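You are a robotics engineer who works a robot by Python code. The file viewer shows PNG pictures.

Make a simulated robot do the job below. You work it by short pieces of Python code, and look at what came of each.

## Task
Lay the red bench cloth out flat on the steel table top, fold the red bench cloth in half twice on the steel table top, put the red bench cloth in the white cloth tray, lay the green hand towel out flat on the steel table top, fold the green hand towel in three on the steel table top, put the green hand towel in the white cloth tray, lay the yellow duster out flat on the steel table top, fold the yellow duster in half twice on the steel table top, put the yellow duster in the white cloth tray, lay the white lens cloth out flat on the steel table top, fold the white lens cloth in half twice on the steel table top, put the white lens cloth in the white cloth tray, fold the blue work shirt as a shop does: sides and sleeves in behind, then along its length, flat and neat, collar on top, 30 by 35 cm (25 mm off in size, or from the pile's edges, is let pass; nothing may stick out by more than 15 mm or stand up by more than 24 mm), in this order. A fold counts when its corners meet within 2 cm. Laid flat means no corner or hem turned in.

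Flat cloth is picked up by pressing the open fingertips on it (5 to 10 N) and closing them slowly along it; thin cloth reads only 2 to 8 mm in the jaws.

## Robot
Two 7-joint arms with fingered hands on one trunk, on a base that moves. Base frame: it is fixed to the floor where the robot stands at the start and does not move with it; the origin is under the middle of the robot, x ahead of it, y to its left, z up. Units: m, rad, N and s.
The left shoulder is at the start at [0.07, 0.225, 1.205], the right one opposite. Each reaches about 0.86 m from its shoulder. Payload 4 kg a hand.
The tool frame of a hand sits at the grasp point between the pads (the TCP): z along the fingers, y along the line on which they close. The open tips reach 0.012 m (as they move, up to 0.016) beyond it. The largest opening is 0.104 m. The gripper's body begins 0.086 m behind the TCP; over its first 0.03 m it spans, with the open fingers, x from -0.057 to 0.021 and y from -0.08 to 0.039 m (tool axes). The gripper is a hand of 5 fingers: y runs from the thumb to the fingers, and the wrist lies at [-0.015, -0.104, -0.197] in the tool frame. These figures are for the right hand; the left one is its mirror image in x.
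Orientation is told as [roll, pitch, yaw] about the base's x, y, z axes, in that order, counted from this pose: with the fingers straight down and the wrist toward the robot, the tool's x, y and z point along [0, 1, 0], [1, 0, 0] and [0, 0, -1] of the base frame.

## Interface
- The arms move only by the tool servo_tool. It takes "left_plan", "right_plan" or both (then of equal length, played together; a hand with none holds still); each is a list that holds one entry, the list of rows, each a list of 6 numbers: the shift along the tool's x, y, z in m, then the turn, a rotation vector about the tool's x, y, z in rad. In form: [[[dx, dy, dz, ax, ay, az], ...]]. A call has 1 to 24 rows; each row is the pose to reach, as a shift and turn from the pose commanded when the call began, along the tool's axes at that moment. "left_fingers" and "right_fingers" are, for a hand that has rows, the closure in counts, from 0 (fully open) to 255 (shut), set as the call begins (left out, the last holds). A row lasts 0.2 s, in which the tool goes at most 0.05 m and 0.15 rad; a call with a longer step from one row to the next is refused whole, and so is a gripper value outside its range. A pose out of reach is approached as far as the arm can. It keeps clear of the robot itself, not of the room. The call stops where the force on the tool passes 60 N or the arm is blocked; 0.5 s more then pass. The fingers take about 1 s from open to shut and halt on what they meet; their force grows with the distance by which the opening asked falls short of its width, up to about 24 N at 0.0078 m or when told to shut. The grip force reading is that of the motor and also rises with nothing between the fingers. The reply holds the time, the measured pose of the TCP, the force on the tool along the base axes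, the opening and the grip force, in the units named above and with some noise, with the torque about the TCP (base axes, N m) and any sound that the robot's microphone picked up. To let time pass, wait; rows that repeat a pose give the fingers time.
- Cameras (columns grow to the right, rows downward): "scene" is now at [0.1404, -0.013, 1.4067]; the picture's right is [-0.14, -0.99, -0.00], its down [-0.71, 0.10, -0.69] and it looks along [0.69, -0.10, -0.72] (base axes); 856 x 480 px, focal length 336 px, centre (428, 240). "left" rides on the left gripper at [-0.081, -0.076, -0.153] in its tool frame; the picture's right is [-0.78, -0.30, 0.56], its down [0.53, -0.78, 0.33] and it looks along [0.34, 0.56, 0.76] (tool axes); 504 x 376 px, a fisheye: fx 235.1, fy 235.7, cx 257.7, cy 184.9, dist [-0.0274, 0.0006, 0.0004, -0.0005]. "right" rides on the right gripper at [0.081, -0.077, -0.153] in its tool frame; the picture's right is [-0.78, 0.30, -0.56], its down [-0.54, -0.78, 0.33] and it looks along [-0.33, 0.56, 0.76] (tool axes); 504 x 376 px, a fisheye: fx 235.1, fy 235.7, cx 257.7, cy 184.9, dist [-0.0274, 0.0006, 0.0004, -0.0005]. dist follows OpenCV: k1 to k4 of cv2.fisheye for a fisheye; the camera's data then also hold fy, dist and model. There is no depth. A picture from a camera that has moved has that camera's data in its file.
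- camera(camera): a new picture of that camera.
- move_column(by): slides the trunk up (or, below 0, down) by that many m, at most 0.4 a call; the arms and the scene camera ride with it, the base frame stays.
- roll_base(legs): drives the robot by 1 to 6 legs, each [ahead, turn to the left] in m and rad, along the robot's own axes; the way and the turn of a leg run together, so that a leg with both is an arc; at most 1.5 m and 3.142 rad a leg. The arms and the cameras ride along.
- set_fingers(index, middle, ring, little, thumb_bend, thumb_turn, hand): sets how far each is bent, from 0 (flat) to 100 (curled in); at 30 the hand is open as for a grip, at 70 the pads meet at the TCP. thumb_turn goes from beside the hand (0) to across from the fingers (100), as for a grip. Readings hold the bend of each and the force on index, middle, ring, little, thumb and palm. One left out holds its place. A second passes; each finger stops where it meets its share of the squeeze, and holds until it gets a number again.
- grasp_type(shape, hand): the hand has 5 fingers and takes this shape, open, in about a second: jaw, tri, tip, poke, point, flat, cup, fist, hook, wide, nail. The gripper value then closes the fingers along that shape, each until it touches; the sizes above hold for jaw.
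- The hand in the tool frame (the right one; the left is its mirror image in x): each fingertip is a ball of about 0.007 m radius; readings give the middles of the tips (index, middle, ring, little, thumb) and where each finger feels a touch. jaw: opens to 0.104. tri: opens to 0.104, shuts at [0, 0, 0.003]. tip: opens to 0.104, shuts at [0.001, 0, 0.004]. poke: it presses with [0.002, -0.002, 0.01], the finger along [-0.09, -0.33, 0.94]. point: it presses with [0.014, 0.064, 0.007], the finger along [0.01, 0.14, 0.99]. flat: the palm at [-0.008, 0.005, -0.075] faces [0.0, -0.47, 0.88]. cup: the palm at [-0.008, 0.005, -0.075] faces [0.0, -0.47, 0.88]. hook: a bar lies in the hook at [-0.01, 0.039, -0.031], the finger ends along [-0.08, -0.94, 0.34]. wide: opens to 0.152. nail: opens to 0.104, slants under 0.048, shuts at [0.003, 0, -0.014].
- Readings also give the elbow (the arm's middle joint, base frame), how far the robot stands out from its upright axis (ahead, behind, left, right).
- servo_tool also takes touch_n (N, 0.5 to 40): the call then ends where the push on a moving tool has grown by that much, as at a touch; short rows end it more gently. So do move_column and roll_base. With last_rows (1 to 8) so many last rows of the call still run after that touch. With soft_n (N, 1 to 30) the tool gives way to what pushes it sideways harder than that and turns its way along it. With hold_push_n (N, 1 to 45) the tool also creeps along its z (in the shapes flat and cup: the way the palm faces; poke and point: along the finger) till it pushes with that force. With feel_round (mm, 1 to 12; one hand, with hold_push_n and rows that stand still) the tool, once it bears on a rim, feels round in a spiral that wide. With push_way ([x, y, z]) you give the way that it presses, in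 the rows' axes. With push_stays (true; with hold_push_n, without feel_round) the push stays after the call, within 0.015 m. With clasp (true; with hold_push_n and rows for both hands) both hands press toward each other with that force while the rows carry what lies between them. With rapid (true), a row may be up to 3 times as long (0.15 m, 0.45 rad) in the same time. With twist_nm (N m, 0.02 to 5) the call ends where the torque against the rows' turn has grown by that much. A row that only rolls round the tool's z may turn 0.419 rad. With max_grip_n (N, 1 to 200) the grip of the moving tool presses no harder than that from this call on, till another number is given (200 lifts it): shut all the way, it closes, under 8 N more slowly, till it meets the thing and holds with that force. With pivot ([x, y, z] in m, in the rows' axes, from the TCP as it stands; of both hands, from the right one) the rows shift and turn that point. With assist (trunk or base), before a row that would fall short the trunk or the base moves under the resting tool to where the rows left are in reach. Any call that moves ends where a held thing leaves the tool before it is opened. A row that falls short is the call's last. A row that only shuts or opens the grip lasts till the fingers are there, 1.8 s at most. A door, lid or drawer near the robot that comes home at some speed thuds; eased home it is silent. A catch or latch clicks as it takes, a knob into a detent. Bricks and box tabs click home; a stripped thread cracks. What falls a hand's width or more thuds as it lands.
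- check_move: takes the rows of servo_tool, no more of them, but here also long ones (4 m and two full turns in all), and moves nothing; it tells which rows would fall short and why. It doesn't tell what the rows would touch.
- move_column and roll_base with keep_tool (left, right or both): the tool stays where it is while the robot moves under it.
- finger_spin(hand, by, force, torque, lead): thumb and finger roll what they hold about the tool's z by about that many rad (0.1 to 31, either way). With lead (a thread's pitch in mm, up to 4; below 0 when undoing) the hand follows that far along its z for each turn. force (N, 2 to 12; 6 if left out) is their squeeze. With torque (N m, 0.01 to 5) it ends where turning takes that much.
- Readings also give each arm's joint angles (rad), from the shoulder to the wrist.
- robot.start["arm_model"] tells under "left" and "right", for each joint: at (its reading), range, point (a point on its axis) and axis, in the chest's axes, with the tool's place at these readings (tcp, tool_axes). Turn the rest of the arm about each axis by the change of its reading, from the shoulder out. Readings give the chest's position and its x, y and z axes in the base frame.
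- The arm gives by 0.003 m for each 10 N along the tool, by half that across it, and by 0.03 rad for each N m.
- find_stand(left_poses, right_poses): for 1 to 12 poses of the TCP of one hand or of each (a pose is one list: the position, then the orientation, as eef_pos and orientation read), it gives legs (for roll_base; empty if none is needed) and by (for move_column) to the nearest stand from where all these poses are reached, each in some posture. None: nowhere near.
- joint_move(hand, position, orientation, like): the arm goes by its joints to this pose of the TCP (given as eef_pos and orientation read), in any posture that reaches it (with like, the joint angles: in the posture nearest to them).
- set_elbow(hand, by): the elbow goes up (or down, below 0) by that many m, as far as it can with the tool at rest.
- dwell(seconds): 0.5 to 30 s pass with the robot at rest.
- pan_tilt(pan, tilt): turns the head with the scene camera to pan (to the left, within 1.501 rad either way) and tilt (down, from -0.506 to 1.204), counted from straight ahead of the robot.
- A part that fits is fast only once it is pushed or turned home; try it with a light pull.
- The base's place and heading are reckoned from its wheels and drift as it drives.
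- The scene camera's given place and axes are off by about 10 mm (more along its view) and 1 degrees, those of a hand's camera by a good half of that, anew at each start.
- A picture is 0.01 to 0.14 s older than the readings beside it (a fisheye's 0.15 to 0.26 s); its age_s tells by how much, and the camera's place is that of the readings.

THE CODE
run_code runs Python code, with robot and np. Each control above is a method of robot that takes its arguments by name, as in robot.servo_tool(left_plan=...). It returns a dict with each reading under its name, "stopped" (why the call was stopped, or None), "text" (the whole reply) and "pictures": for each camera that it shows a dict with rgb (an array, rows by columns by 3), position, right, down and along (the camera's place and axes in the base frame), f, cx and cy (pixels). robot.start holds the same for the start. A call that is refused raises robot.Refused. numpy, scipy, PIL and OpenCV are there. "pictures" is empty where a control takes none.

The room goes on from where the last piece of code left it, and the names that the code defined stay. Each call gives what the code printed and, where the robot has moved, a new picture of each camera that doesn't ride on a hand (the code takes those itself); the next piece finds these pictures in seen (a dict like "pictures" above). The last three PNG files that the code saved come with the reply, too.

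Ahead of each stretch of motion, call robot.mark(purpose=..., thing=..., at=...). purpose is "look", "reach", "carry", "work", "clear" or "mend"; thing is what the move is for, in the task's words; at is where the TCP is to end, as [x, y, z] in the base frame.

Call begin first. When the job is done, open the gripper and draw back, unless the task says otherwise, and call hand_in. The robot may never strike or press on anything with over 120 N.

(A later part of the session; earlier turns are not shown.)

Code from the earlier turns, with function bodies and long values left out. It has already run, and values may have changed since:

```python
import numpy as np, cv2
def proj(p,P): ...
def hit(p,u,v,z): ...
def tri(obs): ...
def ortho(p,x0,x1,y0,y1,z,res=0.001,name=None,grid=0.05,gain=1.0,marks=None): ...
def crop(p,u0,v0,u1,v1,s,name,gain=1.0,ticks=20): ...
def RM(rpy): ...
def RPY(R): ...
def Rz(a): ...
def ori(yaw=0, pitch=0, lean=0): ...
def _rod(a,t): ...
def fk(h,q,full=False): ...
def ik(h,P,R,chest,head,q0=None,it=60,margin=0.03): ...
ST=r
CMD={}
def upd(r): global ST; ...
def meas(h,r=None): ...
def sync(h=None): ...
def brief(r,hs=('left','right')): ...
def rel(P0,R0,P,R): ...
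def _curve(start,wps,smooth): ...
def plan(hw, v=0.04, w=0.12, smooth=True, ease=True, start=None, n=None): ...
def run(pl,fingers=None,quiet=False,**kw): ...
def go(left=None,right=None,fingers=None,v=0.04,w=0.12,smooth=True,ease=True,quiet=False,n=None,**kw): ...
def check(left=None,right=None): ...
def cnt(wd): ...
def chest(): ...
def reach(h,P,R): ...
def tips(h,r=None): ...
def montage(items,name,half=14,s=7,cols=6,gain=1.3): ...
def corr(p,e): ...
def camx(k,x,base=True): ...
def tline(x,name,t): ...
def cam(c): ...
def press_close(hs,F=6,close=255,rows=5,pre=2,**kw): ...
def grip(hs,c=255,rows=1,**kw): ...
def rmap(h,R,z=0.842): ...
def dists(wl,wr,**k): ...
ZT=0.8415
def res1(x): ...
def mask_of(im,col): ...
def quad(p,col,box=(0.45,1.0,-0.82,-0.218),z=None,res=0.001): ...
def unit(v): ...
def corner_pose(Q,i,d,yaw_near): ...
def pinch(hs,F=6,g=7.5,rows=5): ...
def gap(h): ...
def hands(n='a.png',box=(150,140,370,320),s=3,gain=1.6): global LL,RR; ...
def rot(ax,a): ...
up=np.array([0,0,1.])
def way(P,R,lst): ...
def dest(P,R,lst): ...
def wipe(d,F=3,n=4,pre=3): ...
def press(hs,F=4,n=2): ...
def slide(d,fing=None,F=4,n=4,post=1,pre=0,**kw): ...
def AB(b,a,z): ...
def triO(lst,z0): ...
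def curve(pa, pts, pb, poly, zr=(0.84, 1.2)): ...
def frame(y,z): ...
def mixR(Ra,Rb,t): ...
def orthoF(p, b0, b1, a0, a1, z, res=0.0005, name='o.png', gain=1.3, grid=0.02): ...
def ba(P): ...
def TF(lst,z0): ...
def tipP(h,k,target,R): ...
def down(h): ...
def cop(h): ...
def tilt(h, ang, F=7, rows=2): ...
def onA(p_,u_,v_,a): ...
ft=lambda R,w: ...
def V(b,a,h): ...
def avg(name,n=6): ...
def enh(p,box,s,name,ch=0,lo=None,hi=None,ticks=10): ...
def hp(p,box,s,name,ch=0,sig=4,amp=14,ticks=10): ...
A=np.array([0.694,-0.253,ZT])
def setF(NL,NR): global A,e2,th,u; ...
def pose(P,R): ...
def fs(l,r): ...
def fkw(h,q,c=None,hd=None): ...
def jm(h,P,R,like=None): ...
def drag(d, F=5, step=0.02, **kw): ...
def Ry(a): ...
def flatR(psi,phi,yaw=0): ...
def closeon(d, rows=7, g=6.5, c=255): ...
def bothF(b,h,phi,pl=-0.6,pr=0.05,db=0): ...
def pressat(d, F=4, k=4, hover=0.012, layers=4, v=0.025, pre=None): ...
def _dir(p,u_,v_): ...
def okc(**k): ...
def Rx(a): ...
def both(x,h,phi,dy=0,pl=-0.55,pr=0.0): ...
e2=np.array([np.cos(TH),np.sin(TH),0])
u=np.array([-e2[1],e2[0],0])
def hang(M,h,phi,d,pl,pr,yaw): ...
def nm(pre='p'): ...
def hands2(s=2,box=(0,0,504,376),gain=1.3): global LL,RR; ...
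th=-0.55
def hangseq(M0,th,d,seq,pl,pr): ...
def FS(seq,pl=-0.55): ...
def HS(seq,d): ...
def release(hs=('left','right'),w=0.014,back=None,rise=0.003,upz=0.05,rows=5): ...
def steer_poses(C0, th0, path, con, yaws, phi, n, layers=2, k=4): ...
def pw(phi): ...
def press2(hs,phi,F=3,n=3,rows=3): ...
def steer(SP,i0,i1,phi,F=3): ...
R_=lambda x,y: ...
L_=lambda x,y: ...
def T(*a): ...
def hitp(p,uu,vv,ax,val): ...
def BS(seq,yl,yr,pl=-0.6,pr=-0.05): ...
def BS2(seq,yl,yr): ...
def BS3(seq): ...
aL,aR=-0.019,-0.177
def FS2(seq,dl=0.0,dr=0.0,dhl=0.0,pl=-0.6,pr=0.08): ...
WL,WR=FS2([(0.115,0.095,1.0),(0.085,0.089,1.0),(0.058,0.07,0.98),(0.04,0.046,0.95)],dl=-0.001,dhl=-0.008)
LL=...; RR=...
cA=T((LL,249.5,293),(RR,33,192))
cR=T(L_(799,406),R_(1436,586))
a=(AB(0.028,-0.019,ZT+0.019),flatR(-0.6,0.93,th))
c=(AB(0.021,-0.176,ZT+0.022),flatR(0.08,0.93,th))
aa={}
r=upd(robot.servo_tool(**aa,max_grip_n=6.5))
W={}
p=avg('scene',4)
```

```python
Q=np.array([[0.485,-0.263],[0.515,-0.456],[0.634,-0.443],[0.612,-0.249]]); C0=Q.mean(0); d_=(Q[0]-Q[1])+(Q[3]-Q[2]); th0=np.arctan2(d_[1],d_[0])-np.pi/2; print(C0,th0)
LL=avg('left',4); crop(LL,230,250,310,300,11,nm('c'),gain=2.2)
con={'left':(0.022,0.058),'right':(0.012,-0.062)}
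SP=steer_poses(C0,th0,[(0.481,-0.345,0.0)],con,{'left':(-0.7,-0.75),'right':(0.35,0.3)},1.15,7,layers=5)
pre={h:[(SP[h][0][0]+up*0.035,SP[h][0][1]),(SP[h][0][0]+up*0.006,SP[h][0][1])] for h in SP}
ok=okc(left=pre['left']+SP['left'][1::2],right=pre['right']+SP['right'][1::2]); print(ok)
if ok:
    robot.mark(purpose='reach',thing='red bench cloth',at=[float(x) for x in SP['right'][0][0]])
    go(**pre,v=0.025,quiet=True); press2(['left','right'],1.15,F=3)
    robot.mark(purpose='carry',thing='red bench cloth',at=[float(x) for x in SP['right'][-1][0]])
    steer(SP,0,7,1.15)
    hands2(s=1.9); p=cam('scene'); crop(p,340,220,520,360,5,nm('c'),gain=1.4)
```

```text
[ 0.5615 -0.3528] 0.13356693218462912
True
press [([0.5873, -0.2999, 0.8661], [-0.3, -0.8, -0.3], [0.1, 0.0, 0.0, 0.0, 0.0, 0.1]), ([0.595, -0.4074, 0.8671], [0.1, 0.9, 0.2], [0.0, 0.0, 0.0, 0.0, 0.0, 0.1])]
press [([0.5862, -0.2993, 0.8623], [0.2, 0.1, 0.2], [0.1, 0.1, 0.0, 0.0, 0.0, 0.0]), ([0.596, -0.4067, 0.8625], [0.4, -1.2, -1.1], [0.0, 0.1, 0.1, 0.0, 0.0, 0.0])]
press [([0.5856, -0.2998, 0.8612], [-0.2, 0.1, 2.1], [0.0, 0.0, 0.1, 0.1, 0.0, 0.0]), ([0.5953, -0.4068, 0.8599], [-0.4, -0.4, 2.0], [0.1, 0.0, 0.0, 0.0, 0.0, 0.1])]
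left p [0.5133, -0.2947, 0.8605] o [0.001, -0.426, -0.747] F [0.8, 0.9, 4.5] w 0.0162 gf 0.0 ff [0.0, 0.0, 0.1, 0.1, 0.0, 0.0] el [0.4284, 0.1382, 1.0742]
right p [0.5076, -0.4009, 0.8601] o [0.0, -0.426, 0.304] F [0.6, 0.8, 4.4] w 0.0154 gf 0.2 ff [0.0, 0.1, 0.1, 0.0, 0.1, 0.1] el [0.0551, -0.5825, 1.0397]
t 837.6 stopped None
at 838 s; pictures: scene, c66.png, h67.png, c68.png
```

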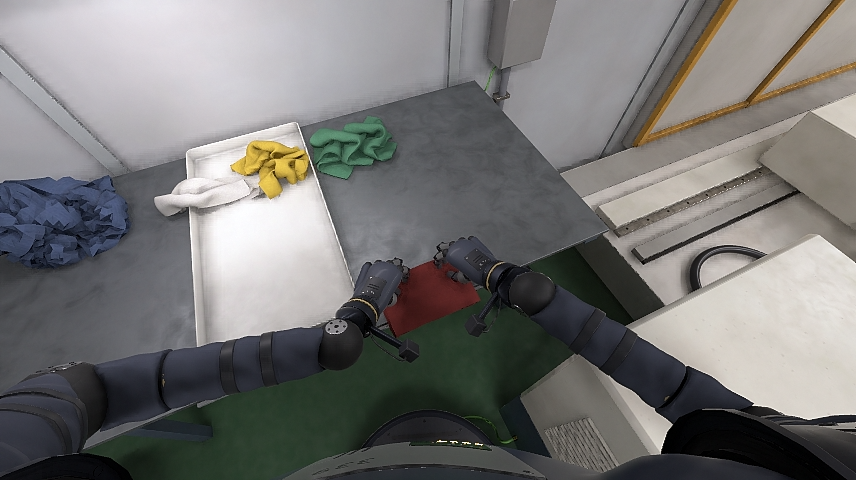

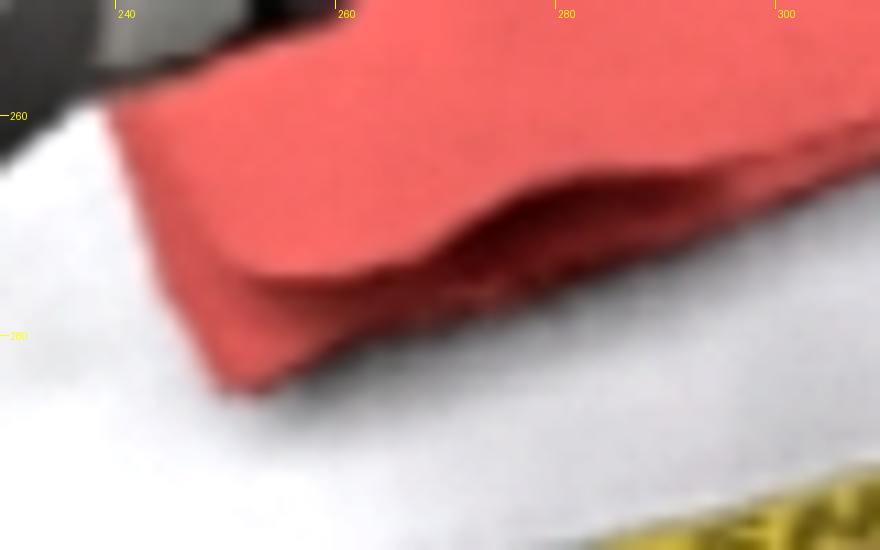

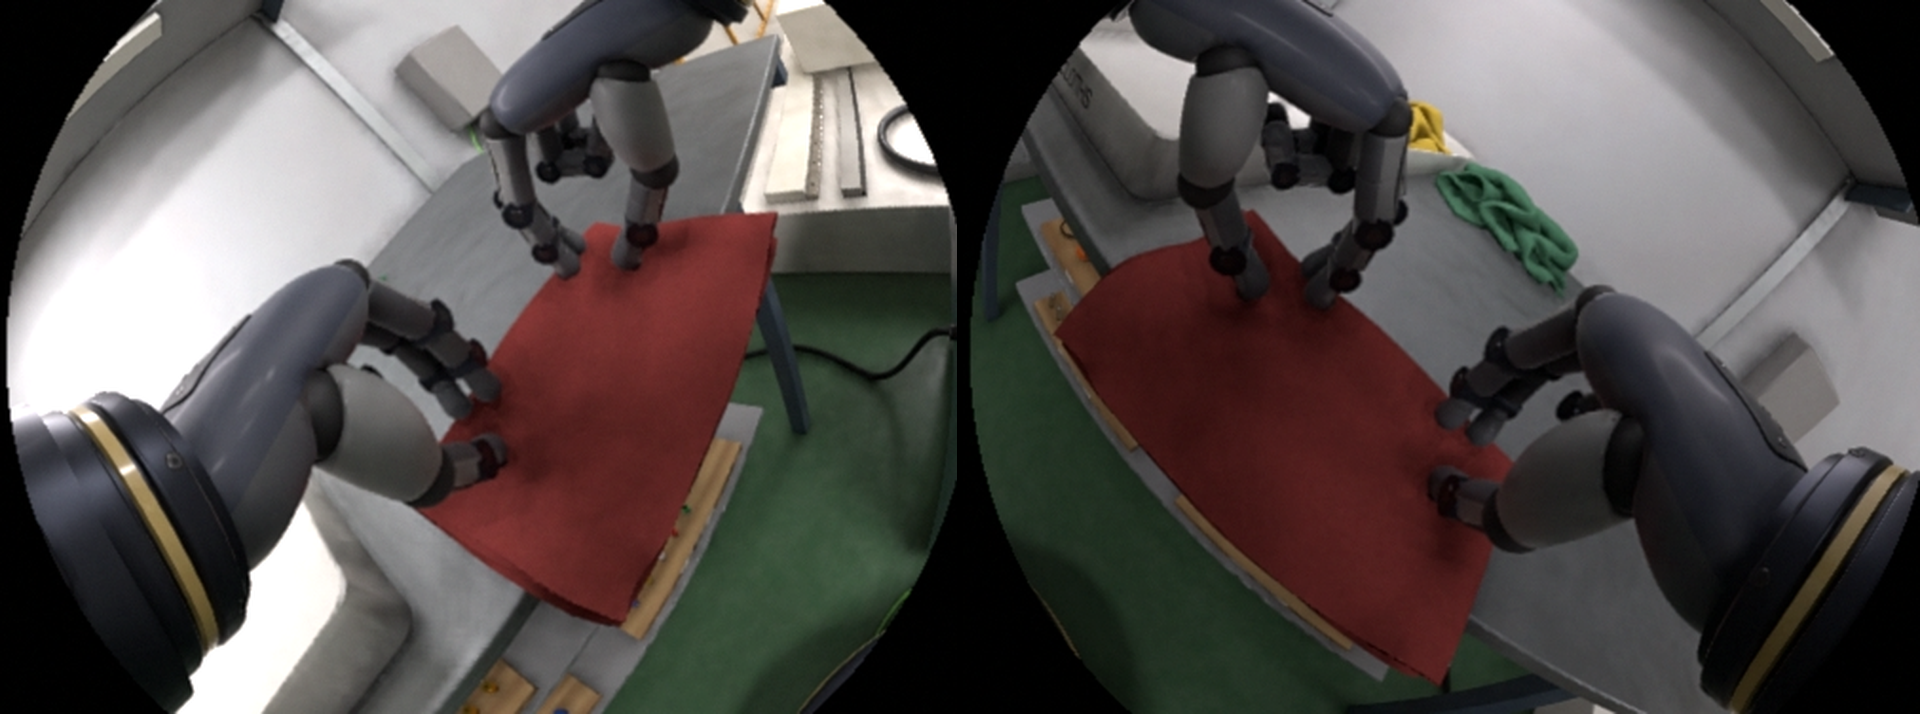

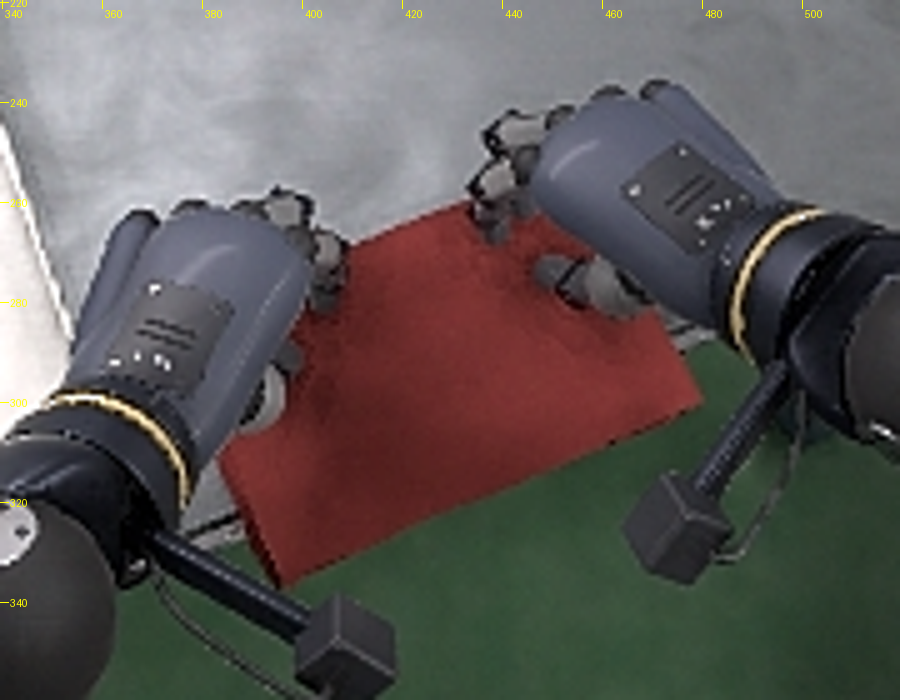

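```python
CR=T((p,480,299.5),L_(777,213),R_(1441,682)); CL=T((p,396.5,337),L_(622,622),R_(1057,331))
P,R=meas('right'); yr=float(CR[1]+0.016)
robot.mark(purpose='reach',thing='red bench cloth',at=[0.44,yr,0.83])
w=[(P+up*0.045,R),(np.array([0.41,yr+0.01,0.91]),flatR(0,0.7,0.1)),(np.array([0.376,yr,0.838]),flatR(-0.05,0.25)),(np.array([0.44,yr,0.828]),flatR(-0.05,0.2))]
if okc(right=w):
    go(right=w[:1],v=0.02,quiet=True)
    go(right=w[1:],fingers={'right':cnt(0.064)},v=0.03)
    hands2(s=1.9); crop(RR,40,60,300,300,4,nm('c'),gain=2.5); print(tips('right')[[0,1,4]])
```

```text
[ 0.4204 -0.4406  0.8385] [0.0009, 0.002, 0.0011]
[ 0.4226 -0.2512  0.8257] [0.0013, 0.0026, 0.0015]
right p [0.4385, -0.4247, 0.8295] o [-0.073, -1.373, 0.022] F [-0.3, 0.1, -0.8] w 0.0631 gf 0.0 ff [0.0, 0.0, 0.0, 0.0, 0.0, 0.0] el [0.016, -0.4064, 0.9967]
t 842.5 stopped None 
[[ 0.4505 -0.4158  0.8677]
 [ 0.4493 -0.4337  0.8673]
 [ 0.4337 -0.4252  0.7888]]
at 843 s; pictures: scene, h69.png, c70.png
```

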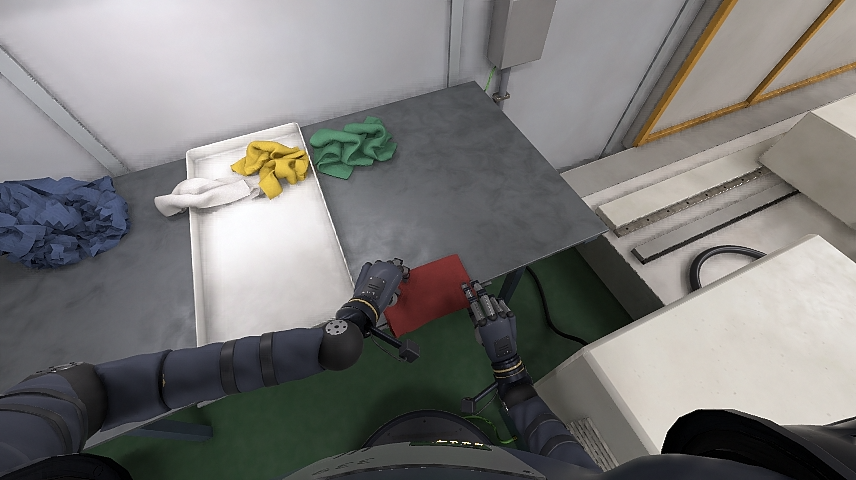

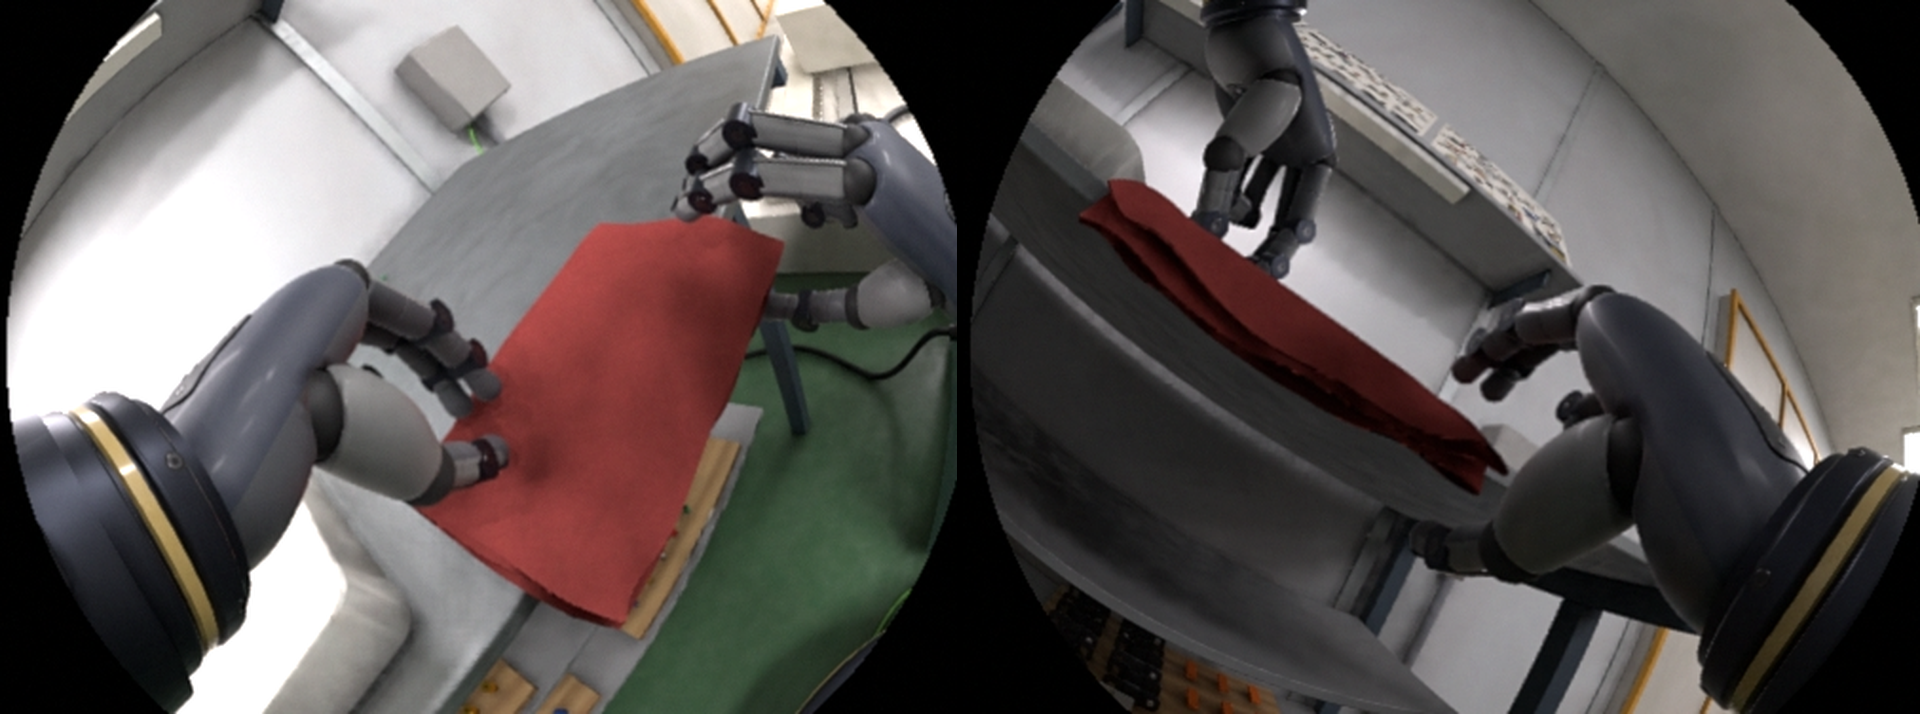

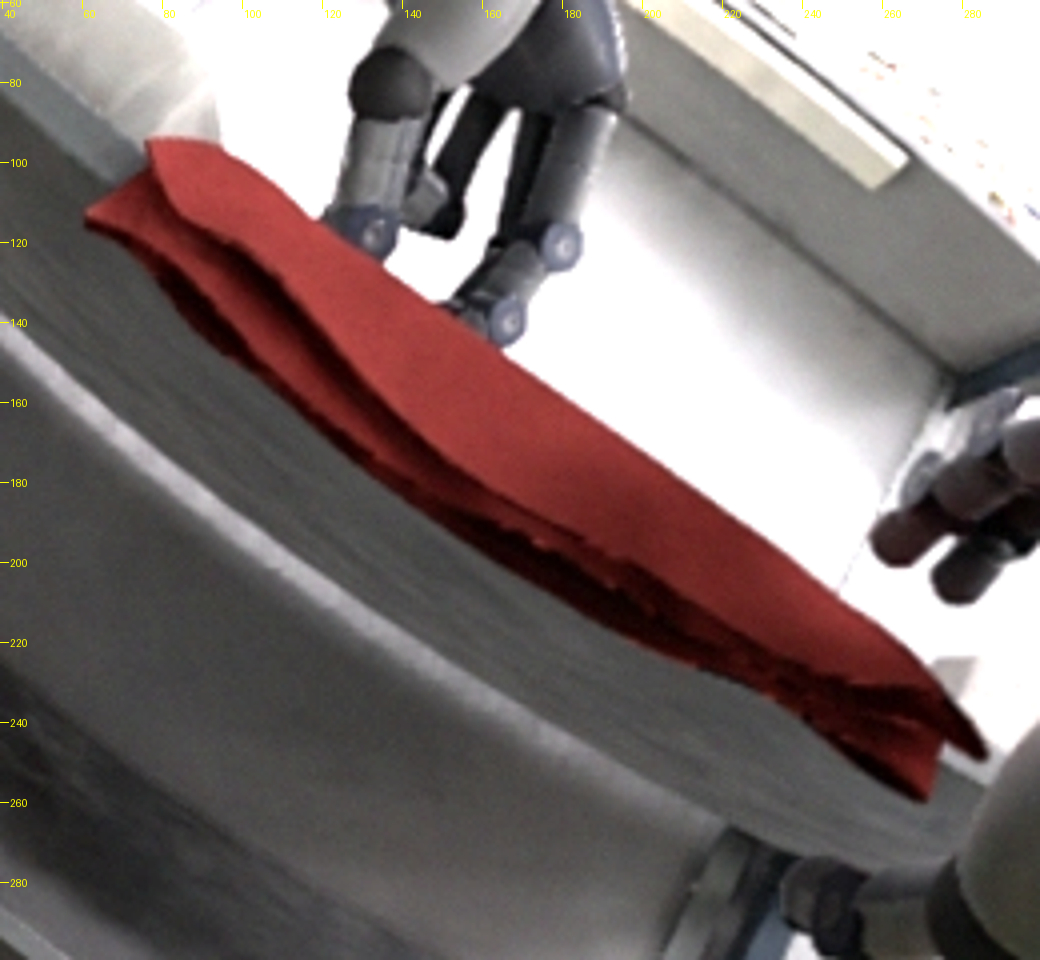

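```python
print(hitp(RR,271,259.5,1,-0.44),hitp(RR,286,249,1,-0.44))
Rr=CMD['right'][1]
go(right=[(np.array([0.452,yr,0.831]),Rr),(np.array([0.447,yr,0.837]),Rr),(np.array([0.44,yr,0.844]),Rr)],fingers={'right':cnt(0.03)},n=6,quiet=True)
closeon({'right':[[0.437,yr,0.850]]},rows=7,g=7.0)
hands2(s=1.9)
if min(gap('right'))>0.015:
    P,R=meas('left')
    robot.mark(purpose='reach',thing='red bench cloth',at=[0.448,-0.267,0.826])
    Rl=flatR(-0.55,0.2)
    w=[(P+up*0.045,R),(np.array([0.455,-0.275,0.92]),flatR(-0.3,0.85,-0.4)),(np.array([0.40,-0.255,0.895]),flatR(-0.5,0.5,-0.1)),(np.array([0.385,-0.25,0.83]),Rl),(np.array([0.448,-0.267,0.826]),Rl)]
    if okc(left=w):
        go(left=w[:1],v=0.02,quiet=True)
        go(left=w[1:],fingers={'left':cnt(0.064)},v=0.03)
        hands2(s=1.9); print(tips('left')[[0,1,4]]); crop(LL,200,180,320,270,9,nm('c'),gain=2.5)
```

```text
[ 0.4359 -0.44    0.8165] [ 0.4227 -0.44    0.827 ]
right p [0.4364, -0.4248, 0.849] o [-0.071, -1.372, 0.021] F [0.0, 0.5, 1.9] w 0.0 gf 7.4 ff [0.0, 0.0, 0.0, 0.0, 0.0, 0.0] el [-0.0022, -0.4048, 1.0029]
t 846.4 stopped None 
right gap [0.0183, 0.0184]
left p [0.4496, -0.266, 0.8252] o [-0.548, -1.371, -0.006] F [-0.7, -0.4, -0.4] w 0.0628 gf 0.1 ff [0.0, 0.1, 0.0, 0.0, 0.0, 0.0] el [0.2987, 0.0448, 0.9981]
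t 851.2 stopped None 
[[ 0.4562 -0.2752  0.8632]
 [ 0.4647 -0.2611  0.8614]
 [ 0.4438 -0.2677  0.7855]]
at 851 s; pictures: scene, h71.png, h72.png, c73.png
```

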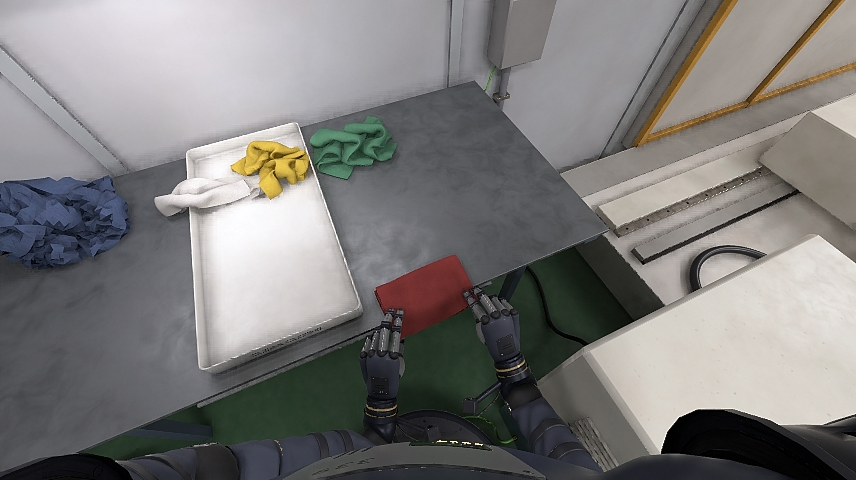

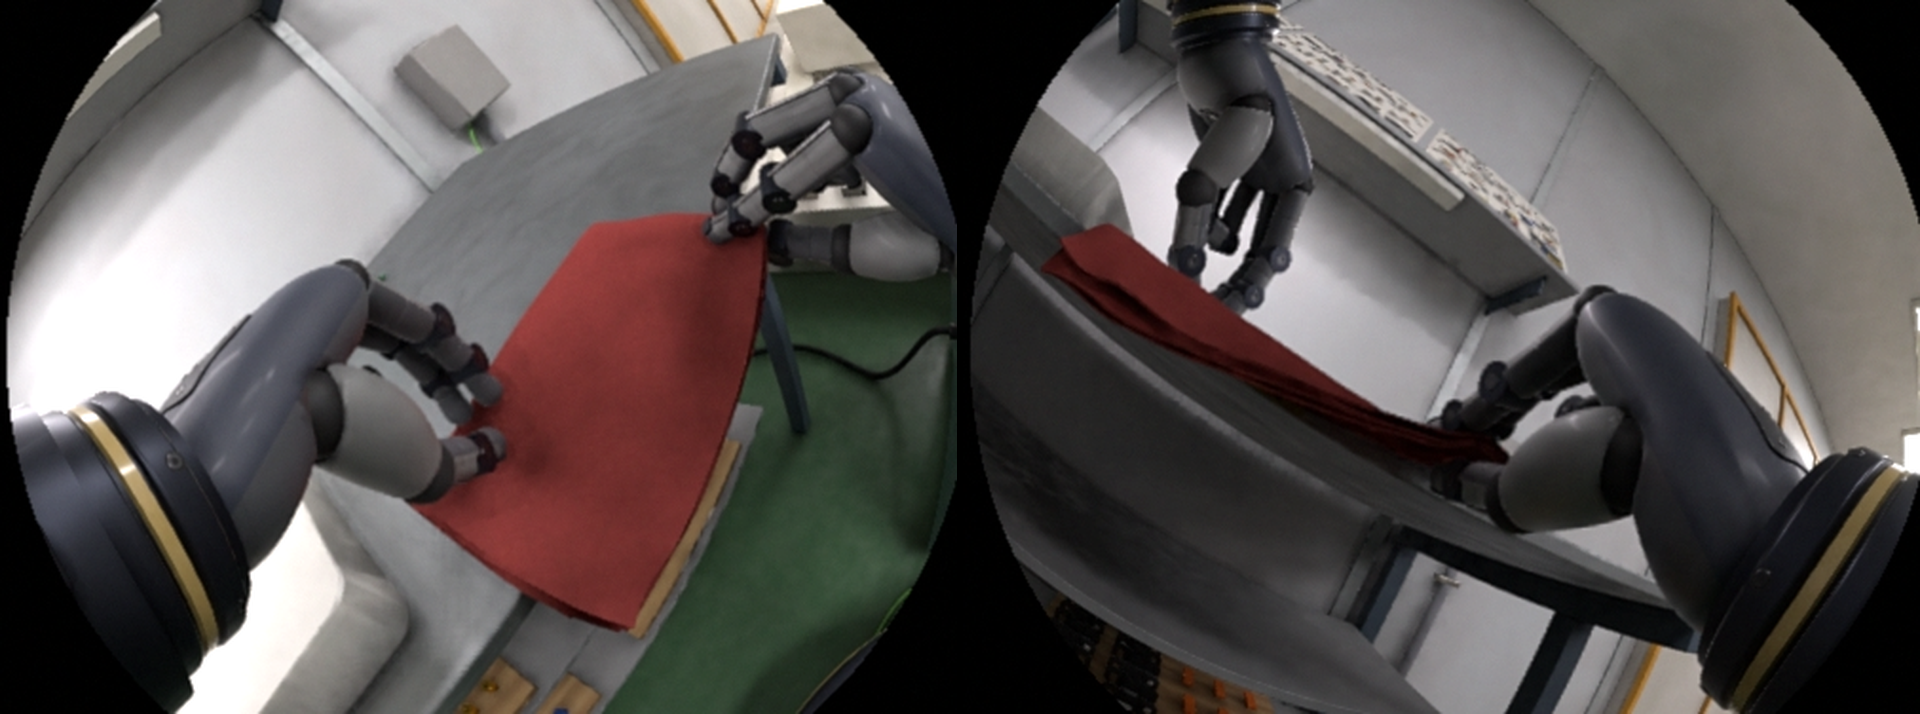

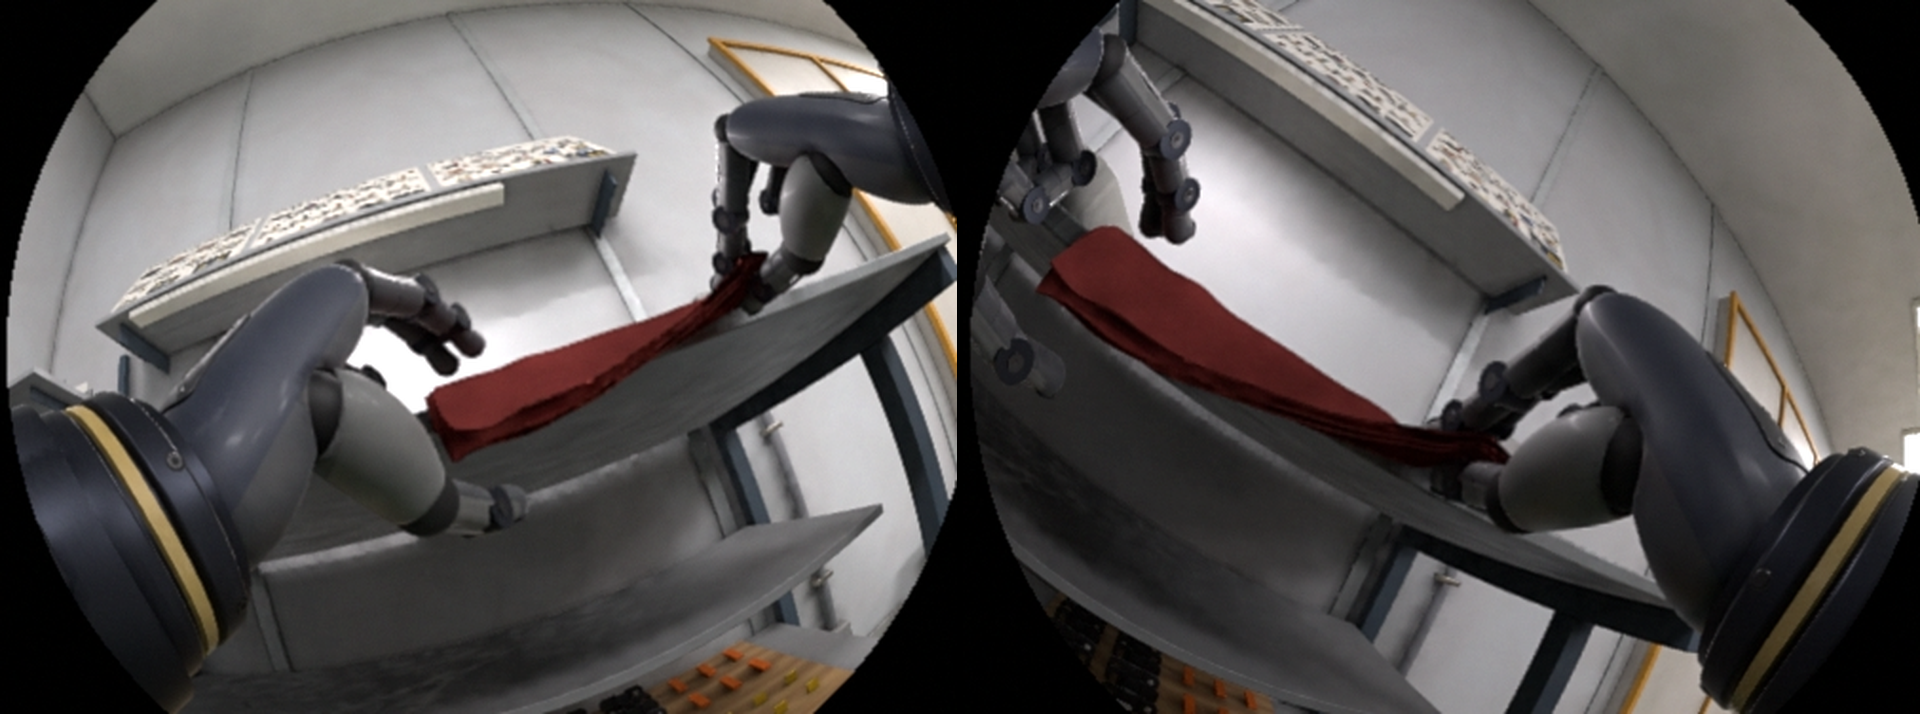

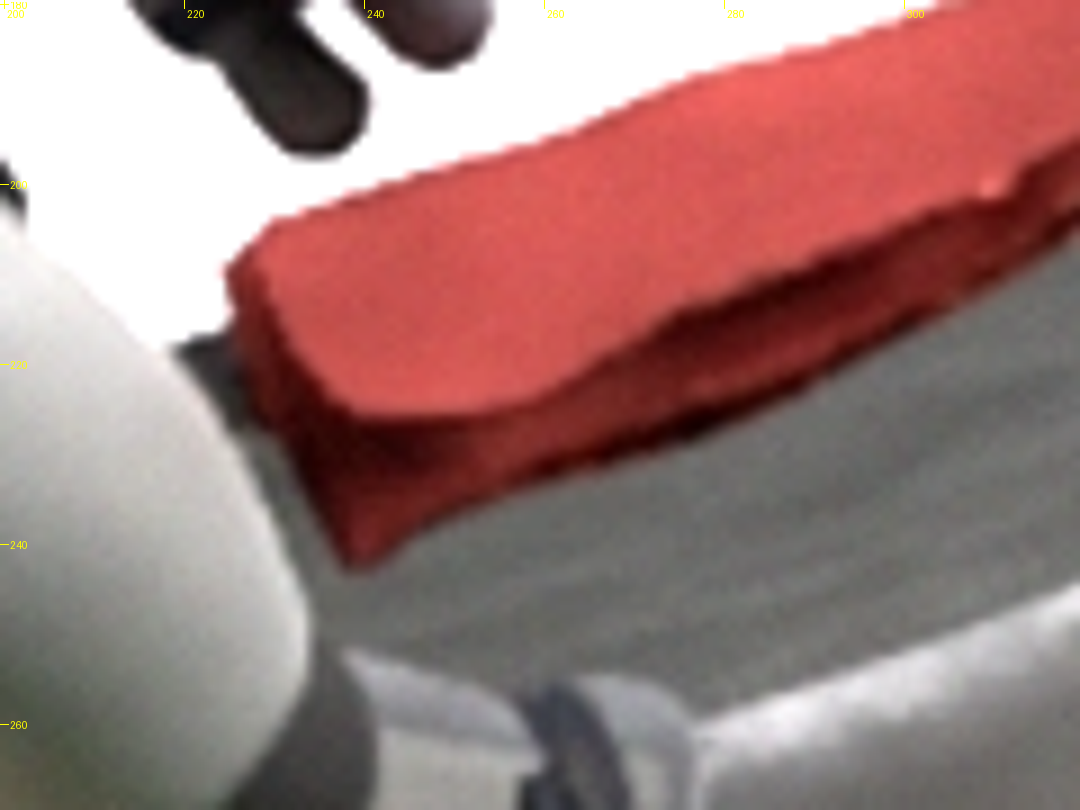

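```python
LL=avg('left',6);RR=avg('right',6)
crop(LL,215,195,275,255,16,nm('c'),gain=3); crop(RR,25,105,105,185,12,nm('c'),gain=3.5)
a=T((LL,239,243),R_(1039,291)); b=T((LL,238.5,225.5),R_(1052,262))
for x in (0.44,0.445,0.45): print(hitp(LL,227.5,226,0,x))
print(hitp(LL,224.5,210,0,0.45))
```

```text
[ 0.4314 -0.2507  0.8059] [0.0001, 0.0001]
[ 0.4197 -0.2545  0.8161] [0.0, 0.0]
[ 0.44   -0.2455  0.8236]
[ 0.445  -0.2452  0.8249]
[ 0.45   -0.2449  0.8263]
[ 0.45   -0.2463  0.8409]
at 851 s; pictures: c74.png, c75.png
```

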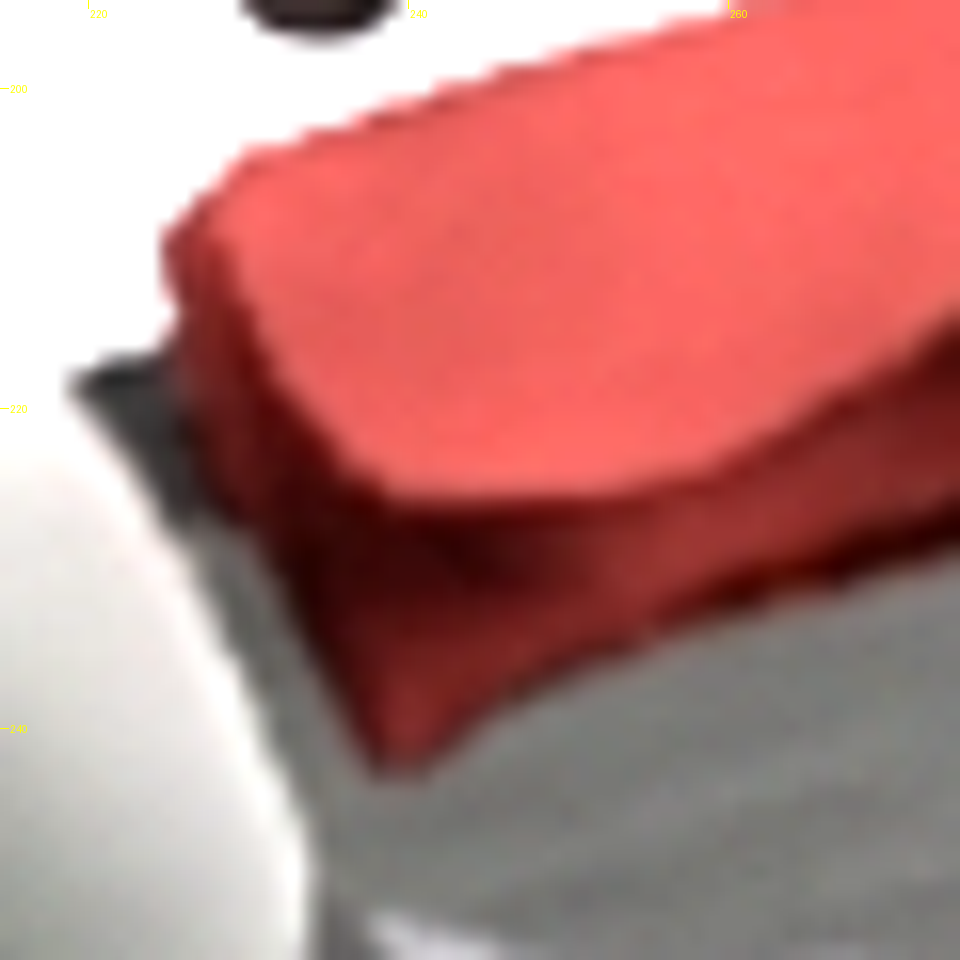

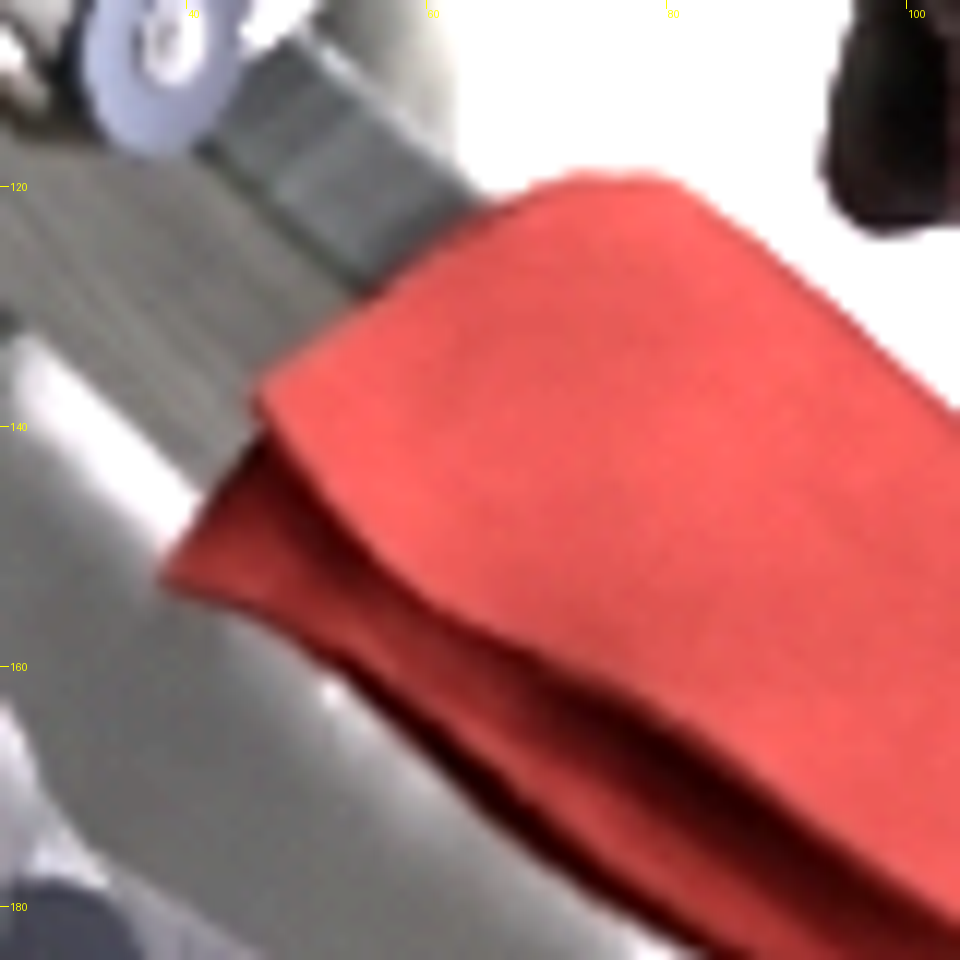

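```python
yl=-0.267
go(left=[(np.array([0.449,yl,0.834]),Rl),(np.array([0.443,yl,0.846]),Rl),(np.array([0.441,yl,0.853]),Rl)],fingers={'left':cnt(0.022)},n=6,quiet=True)
print(tips('left')[[0,1,4]],ST['left_force'])
LL=avg('left',6);RR=avg('right',6)
crop(LL,215,190,295,260,12,nm('c'),gain=3); crop(RR,35,75,125,165,11,nm('c'),gain=3.5)
```

```text
[[ 0.4421 -0.2766  0.8706]
 [ 0.4517 -0.261   0.8677]
 [ 0.4389 -0.2688  0.8336]] [-0.2, -0.7, 0.2]
at 853 s; pictures: scene, c76.png, c77.png
```

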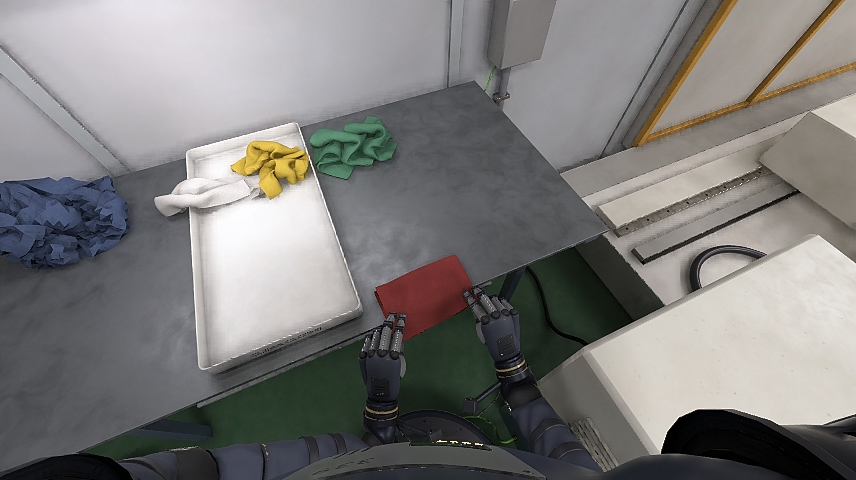

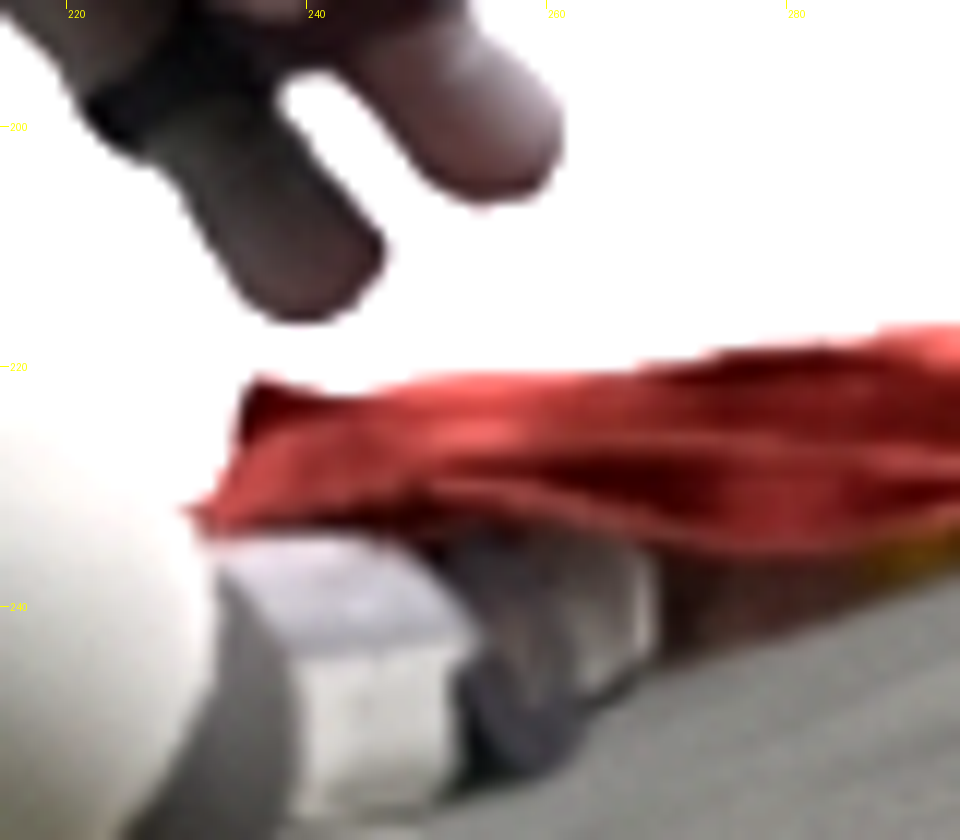

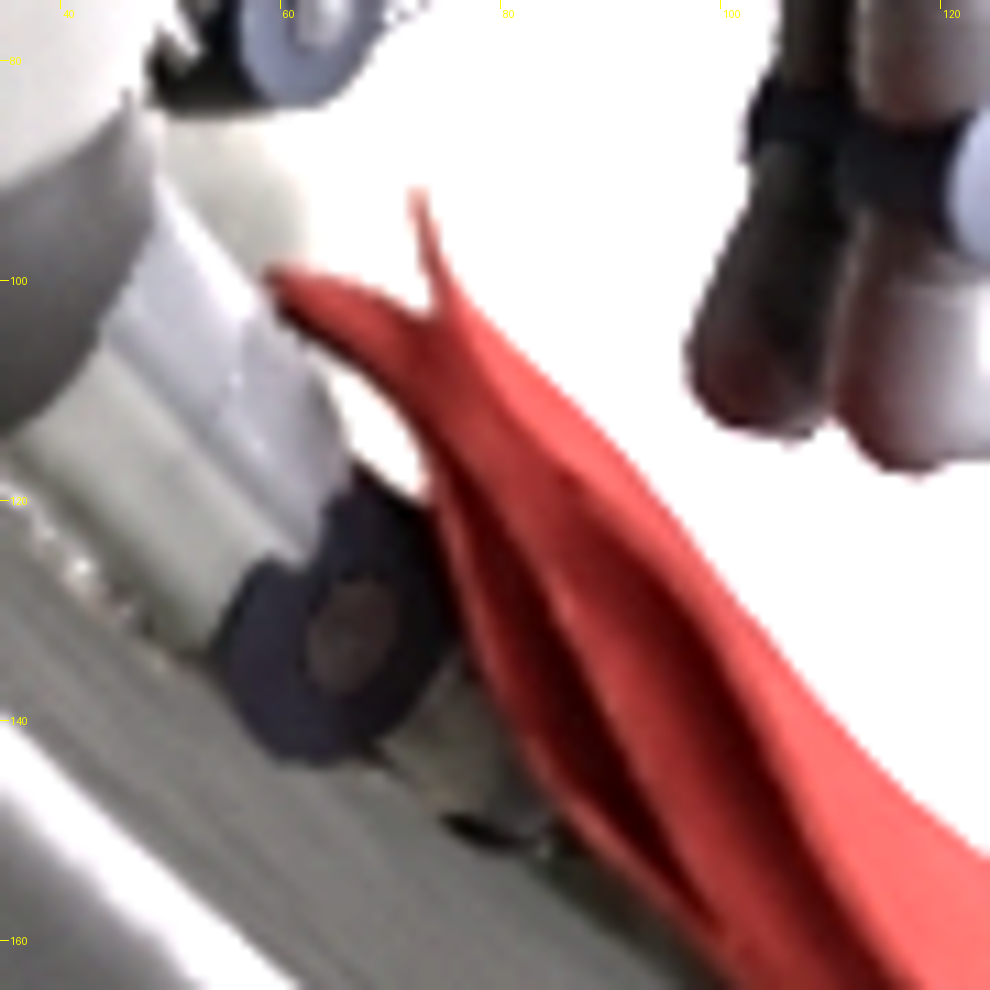

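```python
closeon({'left':[[0.439,yl,0.851]]},rows=7,g=7.0)
robot.mark(purpose='carry',thing='red bench cloth',at=[0.60,-0.145,0.87])
PL0=CMD['left'][0].copy(); PR0=CMD['right'][0].copy(); dd=float(np.linalg.norm(PL0-PR0)); print(dd)
W=BS2([(0.442,0.05,0.25,0,-0.55,-0.05),(0.48,0.125,0.35,0.01,-0.55,-0.05)],yl,yr)
if min(gap('left'))>0.015 and okc(left=W[0],right=W[1]):
    go(left=W[0],right=W[1],v=0.02)
    LL=avg('left',4);RR=avg('right',4)
    crop(LL,205,180,305,280,9,nm('c'),gain=3); crop(RR,25,65,135,185,8,nm('c'),gain=3); hands2(s=1.9)
```

```text
left p [0.4393, -0.2661, 0.8493] o [-0.544, -1.37, -0.012] F [-0.9, 0.0, 0.1] w 0.0 gf 7.1 ff [0.0, 0.0, 0.1, 0.0, 0.1, 0.0] el [0.3063, 0.0635, 0.999]
t 855.5 stopped None 
left gap [0.0195, 0.0196]
0.15873276284371793
left p [0.4816, -0.2579, 0.967] o [-0.55, -1.217, 0.005] F [-0.2, -1.2, -0.2] w 0.0 gf 6.8 ff [0.0, 0.0, 0.0, 0.0, 0.1, 0.0] el [0.346, 0.1429, 1.0347]
right p [0.4794, -0.415, 0.9673] o [-0.038, -1.223, -0.008] F [-0.5, 0.2, -0.2] w 0.0 gf 6.3 ff [0.0, 0.1, 0.0, 0.0, 0.0, 0.1] el [-0.0412, -0.4088, 1.0178]
t 858.3 stopped None
at 859 s; pictures: scene, c78.png, c79.png, h80.png
```

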